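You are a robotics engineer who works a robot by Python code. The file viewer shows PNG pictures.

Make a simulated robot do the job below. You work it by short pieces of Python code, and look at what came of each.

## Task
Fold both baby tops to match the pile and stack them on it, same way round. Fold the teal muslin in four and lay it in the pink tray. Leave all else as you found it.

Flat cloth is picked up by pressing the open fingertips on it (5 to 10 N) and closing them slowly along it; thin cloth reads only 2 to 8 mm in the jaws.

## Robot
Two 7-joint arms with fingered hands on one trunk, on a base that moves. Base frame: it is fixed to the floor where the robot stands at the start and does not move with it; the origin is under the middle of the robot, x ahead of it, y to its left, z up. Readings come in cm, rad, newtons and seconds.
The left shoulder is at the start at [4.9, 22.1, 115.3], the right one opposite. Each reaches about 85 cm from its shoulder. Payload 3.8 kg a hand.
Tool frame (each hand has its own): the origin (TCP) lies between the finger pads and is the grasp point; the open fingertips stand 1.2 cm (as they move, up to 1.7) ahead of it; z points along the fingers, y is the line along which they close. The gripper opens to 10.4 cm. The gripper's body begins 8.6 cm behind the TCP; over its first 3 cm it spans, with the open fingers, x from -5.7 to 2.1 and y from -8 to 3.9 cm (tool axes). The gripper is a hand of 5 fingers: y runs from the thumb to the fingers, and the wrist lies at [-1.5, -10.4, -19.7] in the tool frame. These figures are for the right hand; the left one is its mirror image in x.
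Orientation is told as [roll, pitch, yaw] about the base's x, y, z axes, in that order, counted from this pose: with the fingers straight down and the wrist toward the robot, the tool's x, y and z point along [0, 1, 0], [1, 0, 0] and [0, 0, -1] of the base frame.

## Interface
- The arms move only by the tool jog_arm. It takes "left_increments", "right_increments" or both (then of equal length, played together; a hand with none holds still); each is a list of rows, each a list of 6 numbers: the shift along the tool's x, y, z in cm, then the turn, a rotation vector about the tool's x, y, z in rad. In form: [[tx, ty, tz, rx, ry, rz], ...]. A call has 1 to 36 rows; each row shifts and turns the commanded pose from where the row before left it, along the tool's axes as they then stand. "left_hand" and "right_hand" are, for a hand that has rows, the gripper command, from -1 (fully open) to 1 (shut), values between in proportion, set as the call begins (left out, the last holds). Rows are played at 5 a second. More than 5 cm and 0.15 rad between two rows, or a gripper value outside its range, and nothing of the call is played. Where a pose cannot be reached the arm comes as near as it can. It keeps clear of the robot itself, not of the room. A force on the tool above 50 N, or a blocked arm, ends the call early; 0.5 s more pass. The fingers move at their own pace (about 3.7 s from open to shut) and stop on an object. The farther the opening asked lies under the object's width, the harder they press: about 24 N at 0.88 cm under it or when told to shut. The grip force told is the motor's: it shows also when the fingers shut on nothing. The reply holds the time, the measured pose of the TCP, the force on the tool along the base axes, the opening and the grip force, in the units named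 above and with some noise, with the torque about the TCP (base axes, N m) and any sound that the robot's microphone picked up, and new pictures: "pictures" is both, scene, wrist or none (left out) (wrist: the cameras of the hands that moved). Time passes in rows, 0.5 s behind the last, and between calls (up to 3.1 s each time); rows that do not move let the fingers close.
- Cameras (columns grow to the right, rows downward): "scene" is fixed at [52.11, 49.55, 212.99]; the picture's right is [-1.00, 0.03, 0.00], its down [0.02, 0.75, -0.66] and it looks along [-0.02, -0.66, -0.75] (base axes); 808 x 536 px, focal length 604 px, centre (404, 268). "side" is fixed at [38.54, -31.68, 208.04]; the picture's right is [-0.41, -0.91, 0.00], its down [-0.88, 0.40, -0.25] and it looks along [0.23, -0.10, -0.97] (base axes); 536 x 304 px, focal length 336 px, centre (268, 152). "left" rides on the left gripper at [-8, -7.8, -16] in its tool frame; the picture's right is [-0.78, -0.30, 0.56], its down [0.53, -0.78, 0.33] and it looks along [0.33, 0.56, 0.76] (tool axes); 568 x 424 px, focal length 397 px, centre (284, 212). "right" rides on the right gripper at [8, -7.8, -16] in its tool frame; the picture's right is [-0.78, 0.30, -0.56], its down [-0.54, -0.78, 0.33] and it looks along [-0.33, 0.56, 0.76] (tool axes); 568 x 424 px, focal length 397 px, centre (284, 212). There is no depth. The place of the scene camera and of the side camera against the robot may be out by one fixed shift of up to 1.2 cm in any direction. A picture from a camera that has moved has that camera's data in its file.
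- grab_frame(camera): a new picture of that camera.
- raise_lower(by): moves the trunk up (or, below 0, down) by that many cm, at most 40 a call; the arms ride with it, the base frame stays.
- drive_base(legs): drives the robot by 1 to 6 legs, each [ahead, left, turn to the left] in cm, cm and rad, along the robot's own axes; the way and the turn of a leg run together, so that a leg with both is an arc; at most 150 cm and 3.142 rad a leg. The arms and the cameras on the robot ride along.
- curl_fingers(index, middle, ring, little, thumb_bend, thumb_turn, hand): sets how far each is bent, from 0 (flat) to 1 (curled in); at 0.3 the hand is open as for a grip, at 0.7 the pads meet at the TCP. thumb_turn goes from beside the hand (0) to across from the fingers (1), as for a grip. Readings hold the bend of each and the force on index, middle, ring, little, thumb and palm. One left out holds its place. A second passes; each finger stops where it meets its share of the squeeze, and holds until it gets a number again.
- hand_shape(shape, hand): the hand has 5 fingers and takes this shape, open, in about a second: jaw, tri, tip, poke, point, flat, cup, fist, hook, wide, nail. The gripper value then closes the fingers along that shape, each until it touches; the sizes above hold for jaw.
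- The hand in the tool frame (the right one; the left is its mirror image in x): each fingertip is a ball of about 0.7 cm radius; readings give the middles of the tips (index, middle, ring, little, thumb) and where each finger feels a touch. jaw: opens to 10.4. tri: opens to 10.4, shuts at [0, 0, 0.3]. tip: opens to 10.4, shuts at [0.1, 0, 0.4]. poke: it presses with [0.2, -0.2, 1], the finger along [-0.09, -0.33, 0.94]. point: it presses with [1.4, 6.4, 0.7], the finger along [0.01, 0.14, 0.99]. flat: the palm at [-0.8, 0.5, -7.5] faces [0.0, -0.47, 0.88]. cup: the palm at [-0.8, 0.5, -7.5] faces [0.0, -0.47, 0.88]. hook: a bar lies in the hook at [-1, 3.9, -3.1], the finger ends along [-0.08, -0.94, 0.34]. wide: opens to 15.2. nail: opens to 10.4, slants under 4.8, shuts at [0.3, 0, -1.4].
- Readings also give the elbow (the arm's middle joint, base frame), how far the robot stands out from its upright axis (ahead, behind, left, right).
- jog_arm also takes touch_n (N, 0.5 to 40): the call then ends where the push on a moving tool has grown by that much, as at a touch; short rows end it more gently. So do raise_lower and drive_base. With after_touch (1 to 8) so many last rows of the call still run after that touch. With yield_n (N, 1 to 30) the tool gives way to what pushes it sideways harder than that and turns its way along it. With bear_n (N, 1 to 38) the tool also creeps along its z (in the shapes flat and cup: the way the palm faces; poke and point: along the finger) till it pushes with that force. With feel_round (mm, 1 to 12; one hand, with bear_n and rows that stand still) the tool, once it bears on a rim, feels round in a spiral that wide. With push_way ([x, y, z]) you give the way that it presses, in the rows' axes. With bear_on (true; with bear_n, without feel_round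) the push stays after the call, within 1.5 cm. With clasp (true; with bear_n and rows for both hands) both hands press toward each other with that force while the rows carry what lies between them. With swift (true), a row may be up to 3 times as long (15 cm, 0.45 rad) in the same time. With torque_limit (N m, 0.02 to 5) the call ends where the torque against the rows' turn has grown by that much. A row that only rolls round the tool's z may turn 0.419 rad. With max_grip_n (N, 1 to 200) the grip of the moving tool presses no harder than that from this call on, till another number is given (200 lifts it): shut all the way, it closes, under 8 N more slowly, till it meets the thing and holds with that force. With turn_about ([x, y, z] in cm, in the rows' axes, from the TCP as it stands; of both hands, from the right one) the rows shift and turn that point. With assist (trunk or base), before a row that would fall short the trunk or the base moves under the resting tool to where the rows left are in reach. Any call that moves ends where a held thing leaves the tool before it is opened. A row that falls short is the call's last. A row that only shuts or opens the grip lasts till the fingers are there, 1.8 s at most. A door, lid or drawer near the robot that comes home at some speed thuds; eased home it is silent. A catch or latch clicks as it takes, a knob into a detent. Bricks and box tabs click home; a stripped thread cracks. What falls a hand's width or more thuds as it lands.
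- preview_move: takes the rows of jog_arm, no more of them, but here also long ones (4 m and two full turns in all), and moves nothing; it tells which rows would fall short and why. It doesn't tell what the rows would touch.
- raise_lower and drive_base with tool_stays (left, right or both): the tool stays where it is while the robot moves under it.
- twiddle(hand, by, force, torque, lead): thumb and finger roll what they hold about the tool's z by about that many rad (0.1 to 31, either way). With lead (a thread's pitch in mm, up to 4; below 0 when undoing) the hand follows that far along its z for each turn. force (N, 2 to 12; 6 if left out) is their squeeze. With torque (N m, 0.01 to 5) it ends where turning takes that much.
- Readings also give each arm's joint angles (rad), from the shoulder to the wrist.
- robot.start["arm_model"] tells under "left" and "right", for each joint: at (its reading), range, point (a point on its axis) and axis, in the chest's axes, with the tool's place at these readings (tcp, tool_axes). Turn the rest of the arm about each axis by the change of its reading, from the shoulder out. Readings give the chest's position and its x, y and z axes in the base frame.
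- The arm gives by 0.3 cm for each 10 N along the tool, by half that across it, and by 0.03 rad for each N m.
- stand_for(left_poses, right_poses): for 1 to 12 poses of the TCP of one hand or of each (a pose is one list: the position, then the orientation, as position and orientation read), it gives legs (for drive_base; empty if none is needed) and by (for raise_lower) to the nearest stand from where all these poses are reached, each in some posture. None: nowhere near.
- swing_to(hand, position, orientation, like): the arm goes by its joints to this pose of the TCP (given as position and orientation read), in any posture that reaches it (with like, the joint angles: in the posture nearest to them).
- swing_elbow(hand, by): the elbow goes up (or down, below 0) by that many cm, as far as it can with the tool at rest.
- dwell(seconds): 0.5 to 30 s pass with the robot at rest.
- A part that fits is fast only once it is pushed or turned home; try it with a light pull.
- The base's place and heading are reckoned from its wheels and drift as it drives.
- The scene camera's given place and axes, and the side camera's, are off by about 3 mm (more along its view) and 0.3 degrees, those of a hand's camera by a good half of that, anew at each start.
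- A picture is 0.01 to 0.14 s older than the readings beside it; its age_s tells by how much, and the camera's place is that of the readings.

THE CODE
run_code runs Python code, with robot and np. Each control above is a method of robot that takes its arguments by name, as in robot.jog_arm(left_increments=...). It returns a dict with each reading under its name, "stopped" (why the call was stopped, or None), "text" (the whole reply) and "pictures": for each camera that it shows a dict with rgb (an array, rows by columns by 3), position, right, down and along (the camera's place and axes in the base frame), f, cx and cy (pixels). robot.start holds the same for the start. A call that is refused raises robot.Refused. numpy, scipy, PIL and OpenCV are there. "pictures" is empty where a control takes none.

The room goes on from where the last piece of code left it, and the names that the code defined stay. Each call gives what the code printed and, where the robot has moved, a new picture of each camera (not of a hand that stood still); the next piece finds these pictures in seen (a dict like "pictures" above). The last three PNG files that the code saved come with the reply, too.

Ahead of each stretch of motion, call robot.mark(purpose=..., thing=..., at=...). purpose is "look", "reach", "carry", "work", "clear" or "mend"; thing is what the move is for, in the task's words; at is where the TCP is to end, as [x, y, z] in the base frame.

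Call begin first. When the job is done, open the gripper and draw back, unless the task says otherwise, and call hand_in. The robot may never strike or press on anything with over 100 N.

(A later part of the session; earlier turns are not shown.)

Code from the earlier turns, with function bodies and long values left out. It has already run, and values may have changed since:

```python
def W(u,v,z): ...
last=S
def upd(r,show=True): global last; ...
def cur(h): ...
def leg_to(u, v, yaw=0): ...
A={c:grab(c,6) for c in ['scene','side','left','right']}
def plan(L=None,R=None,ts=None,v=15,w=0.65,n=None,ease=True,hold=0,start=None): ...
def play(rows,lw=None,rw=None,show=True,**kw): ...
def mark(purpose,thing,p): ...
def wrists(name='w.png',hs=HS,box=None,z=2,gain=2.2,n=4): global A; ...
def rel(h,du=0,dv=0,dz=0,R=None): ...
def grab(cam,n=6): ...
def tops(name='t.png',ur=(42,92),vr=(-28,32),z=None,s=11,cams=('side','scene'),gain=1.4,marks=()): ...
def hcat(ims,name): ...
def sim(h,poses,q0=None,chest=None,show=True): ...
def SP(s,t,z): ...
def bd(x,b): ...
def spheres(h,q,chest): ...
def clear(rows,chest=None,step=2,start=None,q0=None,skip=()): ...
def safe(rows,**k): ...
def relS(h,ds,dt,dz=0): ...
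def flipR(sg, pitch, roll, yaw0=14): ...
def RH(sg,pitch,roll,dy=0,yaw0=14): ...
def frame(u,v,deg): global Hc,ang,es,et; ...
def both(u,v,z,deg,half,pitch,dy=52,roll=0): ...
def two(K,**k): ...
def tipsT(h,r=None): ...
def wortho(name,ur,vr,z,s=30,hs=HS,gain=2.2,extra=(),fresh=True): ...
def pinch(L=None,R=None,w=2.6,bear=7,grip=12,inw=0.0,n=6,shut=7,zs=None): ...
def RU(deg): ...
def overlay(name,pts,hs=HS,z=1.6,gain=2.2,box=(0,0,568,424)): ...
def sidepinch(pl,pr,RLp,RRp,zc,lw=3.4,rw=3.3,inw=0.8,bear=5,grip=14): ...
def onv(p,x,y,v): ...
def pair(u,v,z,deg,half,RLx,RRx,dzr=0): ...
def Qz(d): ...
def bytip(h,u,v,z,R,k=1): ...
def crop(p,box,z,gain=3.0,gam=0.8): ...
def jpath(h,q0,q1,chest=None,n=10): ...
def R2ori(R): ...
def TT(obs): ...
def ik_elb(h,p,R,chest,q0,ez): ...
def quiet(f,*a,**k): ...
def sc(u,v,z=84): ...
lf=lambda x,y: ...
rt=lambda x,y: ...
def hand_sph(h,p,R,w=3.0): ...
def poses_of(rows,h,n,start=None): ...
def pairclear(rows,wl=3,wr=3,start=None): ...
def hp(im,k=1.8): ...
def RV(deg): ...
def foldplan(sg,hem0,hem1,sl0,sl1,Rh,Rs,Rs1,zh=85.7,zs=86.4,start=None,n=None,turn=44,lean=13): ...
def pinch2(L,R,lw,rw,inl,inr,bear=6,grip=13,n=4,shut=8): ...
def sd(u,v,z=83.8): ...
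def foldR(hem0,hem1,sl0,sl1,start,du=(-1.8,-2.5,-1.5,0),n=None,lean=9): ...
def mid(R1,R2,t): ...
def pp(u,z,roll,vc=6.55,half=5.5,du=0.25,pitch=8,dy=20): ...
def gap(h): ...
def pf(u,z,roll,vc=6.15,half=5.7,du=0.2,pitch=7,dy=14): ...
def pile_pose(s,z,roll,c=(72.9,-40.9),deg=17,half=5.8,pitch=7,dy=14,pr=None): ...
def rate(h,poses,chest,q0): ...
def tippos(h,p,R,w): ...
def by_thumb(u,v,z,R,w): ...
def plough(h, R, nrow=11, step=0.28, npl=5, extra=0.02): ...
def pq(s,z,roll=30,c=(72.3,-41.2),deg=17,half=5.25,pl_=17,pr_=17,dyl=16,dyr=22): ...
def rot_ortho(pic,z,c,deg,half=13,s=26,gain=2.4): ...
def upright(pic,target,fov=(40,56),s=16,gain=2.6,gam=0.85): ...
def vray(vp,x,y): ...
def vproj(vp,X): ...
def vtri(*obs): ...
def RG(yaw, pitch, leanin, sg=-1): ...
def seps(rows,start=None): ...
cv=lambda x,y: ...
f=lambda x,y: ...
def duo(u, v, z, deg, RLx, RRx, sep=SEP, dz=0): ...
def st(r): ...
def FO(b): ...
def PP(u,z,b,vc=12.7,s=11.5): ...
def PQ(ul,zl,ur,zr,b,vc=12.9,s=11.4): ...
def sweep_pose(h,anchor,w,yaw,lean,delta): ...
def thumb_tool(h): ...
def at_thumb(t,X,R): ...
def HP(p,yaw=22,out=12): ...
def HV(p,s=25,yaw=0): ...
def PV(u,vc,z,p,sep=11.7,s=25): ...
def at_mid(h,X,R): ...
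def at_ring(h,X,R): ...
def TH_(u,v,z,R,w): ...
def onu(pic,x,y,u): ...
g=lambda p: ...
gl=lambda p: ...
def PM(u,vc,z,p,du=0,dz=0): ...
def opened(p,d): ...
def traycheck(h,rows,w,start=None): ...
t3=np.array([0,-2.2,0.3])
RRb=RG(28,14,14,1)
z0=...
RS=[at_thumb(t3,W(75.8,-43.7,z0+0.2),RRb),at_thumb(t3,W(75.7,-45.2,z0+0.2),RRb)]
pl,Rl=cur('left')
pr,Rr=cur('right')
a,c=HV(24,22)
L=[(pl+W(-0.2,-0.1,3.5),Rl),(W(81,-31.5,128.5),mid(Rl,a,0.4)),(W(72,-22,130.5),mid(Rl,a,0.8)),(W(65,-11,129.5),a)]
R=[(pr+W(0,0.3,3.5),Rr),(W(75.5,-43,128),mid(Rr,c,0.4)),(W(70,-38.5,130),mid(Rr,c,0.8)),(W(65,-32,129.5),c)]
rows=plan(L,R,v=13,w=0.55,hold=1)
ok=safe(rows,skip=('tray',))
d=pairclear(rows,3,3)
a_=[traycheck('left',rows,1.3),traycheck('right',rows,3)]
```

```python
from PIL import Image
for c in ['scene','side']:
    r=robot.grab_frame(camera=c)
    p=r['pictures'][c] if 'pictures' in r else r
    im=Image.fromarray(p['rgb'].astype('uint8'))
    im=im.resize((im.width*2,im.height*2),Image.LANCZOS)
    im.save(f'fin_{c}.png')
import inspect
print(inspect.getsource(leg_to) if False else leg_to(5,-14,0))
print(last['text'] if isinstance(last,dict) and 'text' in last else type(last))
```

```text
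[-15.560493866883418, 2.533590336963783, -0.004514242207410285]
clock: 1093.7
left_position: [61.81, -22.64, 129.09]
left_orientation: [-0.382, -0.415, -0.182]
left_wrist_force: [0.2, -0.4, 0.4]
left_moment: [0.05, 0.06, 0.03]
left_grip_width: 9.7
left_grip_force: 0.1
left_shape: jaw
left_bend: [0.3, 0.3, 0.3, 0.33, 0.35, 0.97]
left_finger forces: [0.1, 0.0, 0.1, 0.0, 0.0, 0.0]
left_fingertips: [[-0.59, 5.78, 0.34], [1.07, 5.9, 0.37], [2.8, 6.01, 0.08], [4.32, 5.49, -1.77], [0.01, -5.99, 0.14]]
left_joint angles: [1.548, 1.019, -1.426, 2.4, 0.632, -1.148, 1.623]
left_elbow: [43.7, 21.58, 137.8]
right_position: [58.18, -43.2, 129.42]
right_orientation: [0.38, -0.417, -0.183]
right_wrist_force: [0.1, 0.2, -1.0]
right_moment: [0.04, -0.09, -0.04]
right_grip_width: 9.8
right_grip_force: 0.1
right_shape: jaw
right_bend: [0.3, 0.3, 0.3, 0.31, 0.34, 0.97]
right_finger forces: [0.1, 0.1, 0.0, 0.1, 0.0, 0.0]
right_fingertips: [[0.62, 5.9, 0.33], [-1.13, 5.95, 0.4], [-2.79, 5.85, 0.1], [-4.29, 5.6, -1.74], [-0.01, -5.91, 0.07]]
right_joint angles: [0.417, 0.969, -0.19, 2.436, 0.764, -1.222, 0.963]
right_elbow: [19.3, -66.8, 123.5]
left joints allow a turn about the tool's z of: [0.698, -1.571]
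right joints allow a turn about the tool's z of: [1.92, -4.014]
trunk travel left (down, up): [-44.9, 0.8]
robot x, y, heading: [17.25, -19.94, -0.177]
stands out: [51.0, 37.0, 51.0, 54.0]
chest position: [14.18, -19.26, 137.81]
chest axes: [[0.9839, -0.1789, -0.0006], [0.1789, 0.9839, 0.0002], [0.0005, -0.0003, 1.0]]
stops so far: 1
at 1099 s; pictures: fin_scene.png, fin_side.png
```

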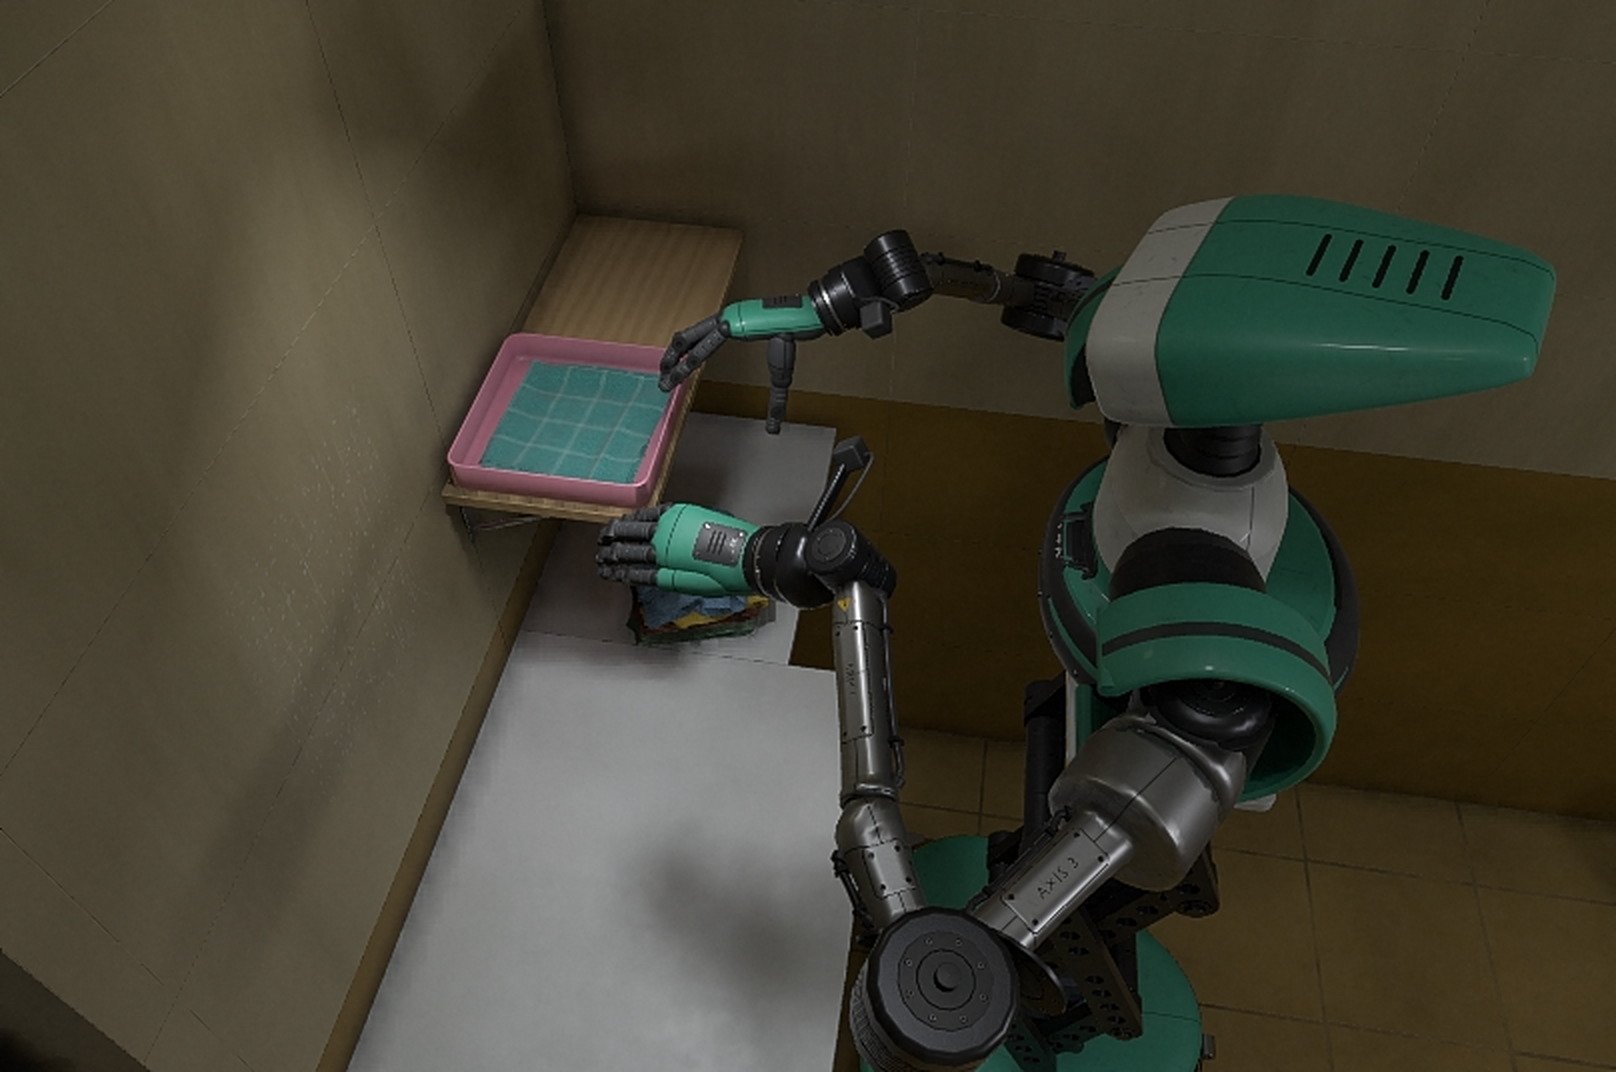

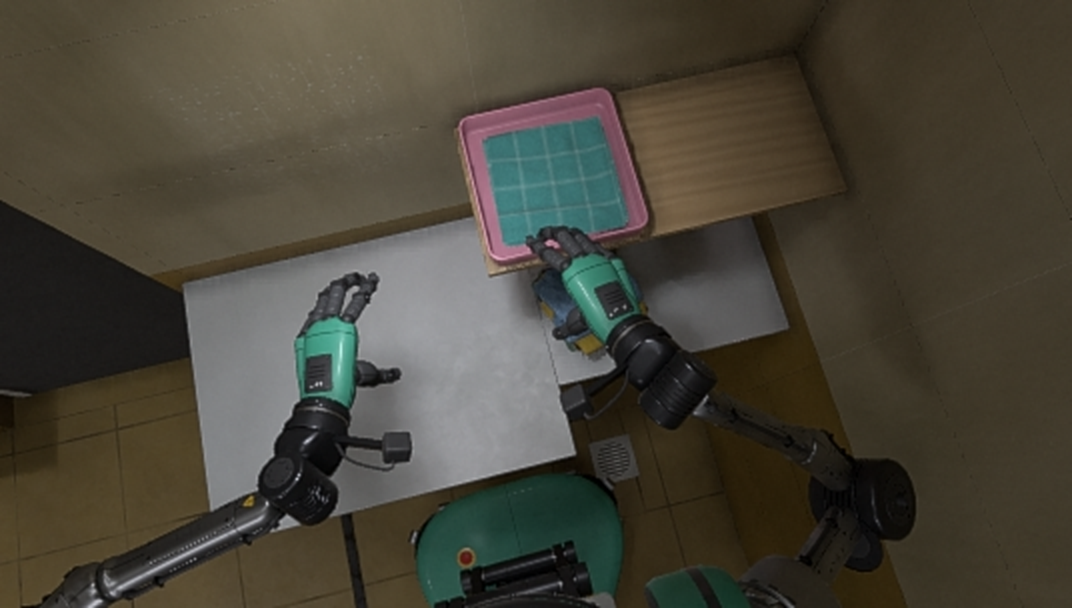

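```python
mark('clear','teal muslin',W(49.4,-29.5,129.4))
upd(robot.drive_base(legs=[leg_to(5,-14,0)]))
print(last['stopped'], last['text'][:600])
for c in ['scene','side']:
    r=robot.grab_frame(camera=c)
    p=r['pictures'][c] if 'pictures' in r else r
    im=Image.fromarray(p['rgb'].astype('uint8'))
    if c=='scene': im=im.crop((200,130,460,360)).resize((1040,920),Image.LANCZOS)
    else: im=im.crop((200,20,400,220)).resize((1000,1000),Image.LANCZOS)
    im=im.point(lambda x:min(255,int(x*1.5)))
    im.save(f'fin_{c}.png')
```

```text
t 1100.6 stopped None
   L uvz [ 48.8  -8.8 129.2] F [0.1, 0.1, 0.4] w 9.7 g 0.0 q [ 1.55  1.02 -1.43  2.4   0.62 -1.15  1.62] elb [ 23.  32. 138.]
   R uvz [ 48.77 -29.6  129.58] F [-0.5, 0.5, -1.1] w 9.8 g 0.0 q [ 0.42  0.97 -0.19  2.44  0.76 -1.22  0.96] elb [ 15. -60. 124.]
None clock: 1100.6
left_position: [46.41, -17.46, 129.2]
left_orientation: [-0.382, -0.422, -0.187]
left_wrist_force: [0.1, 0.1, 0.4]
left_moment: [0.03, 0.05, 0.0]
left_grip_width: 9.7
left_grip_force: 0.0
left_shape: jaw
left_bend: [0.3, 0.3, 0.3, 0.31, 0.35, 0.97]
left_finger forces: [0.0, 0.0, 0.0, 0.0, 0.1, 0.0]
left_fingertips: [[-0.59, 5.78, 0.34], [1.07, 5.9, 0.37], [2.8, 6.01, 0.08], [4.27, 5.66, -1.74], [0.01, -5.99, 0.14]]
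left_joint angles: [1.546, 1.018, -1.428, 2.398, 0.623, -1.147, 1.625]
left_elbow: [28.79, 26.81, 137.8]
right_position: [42.62, -37.92, 129.58]
right_orientation: [0.
at 1101 s; pictures: scene, right, left, side, fin_scene.png, fin_side.png
```

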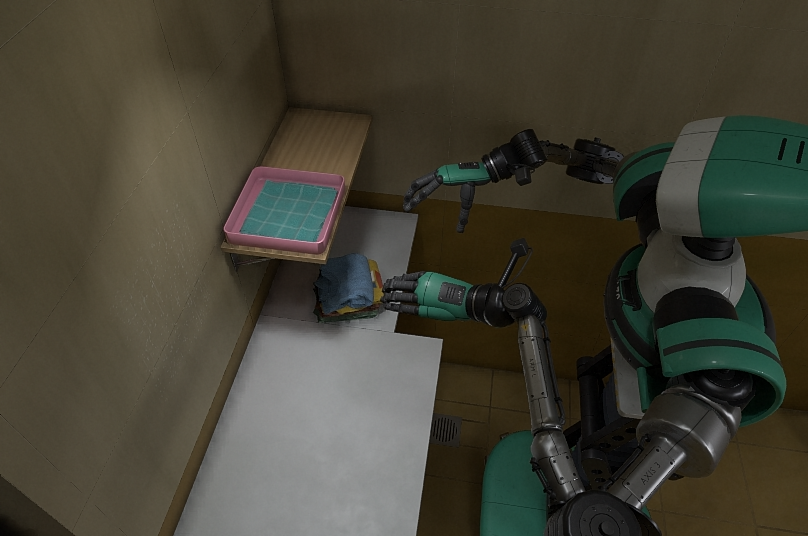

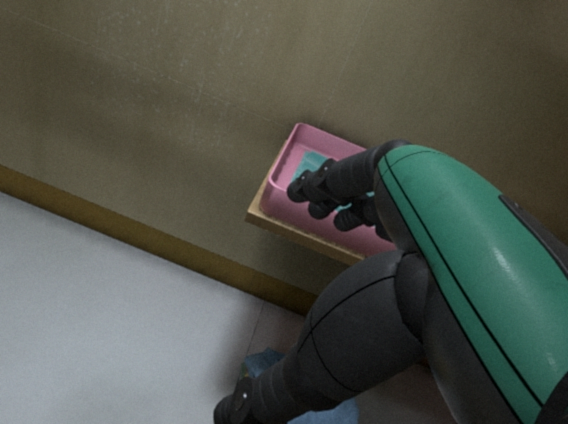

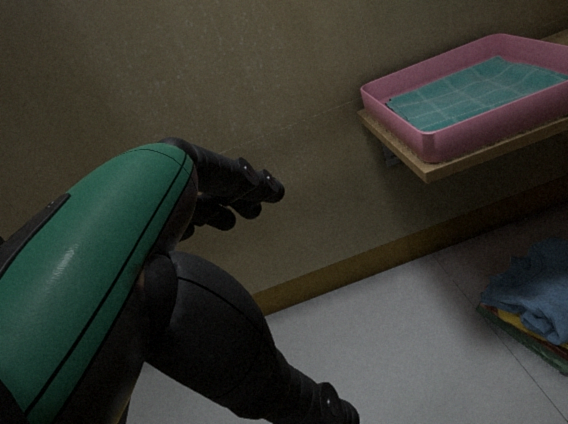

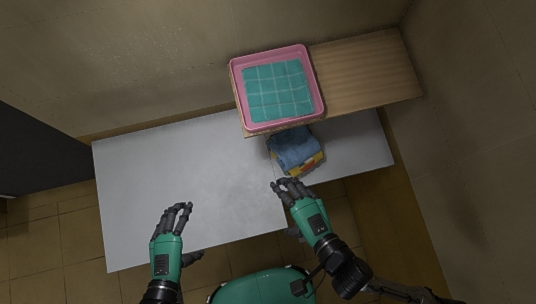

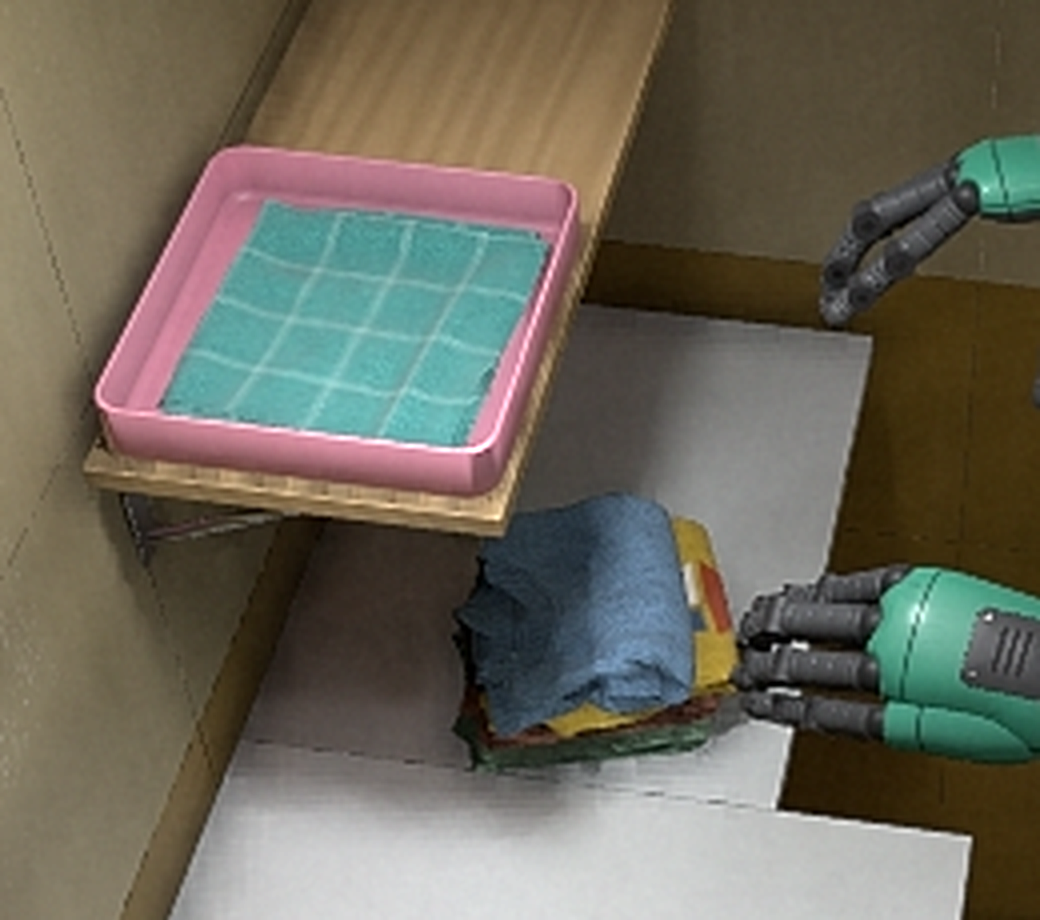

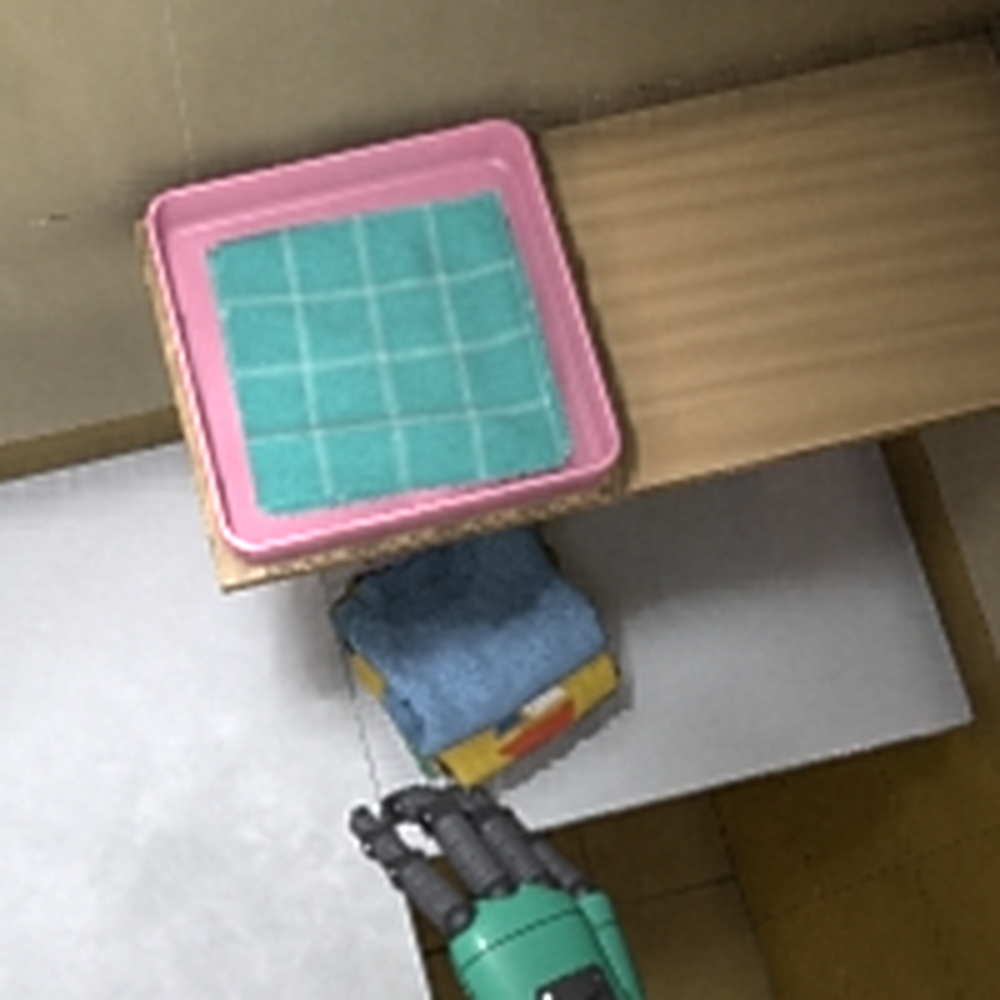

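Request:
hand_in()

```text
Handed in.
```

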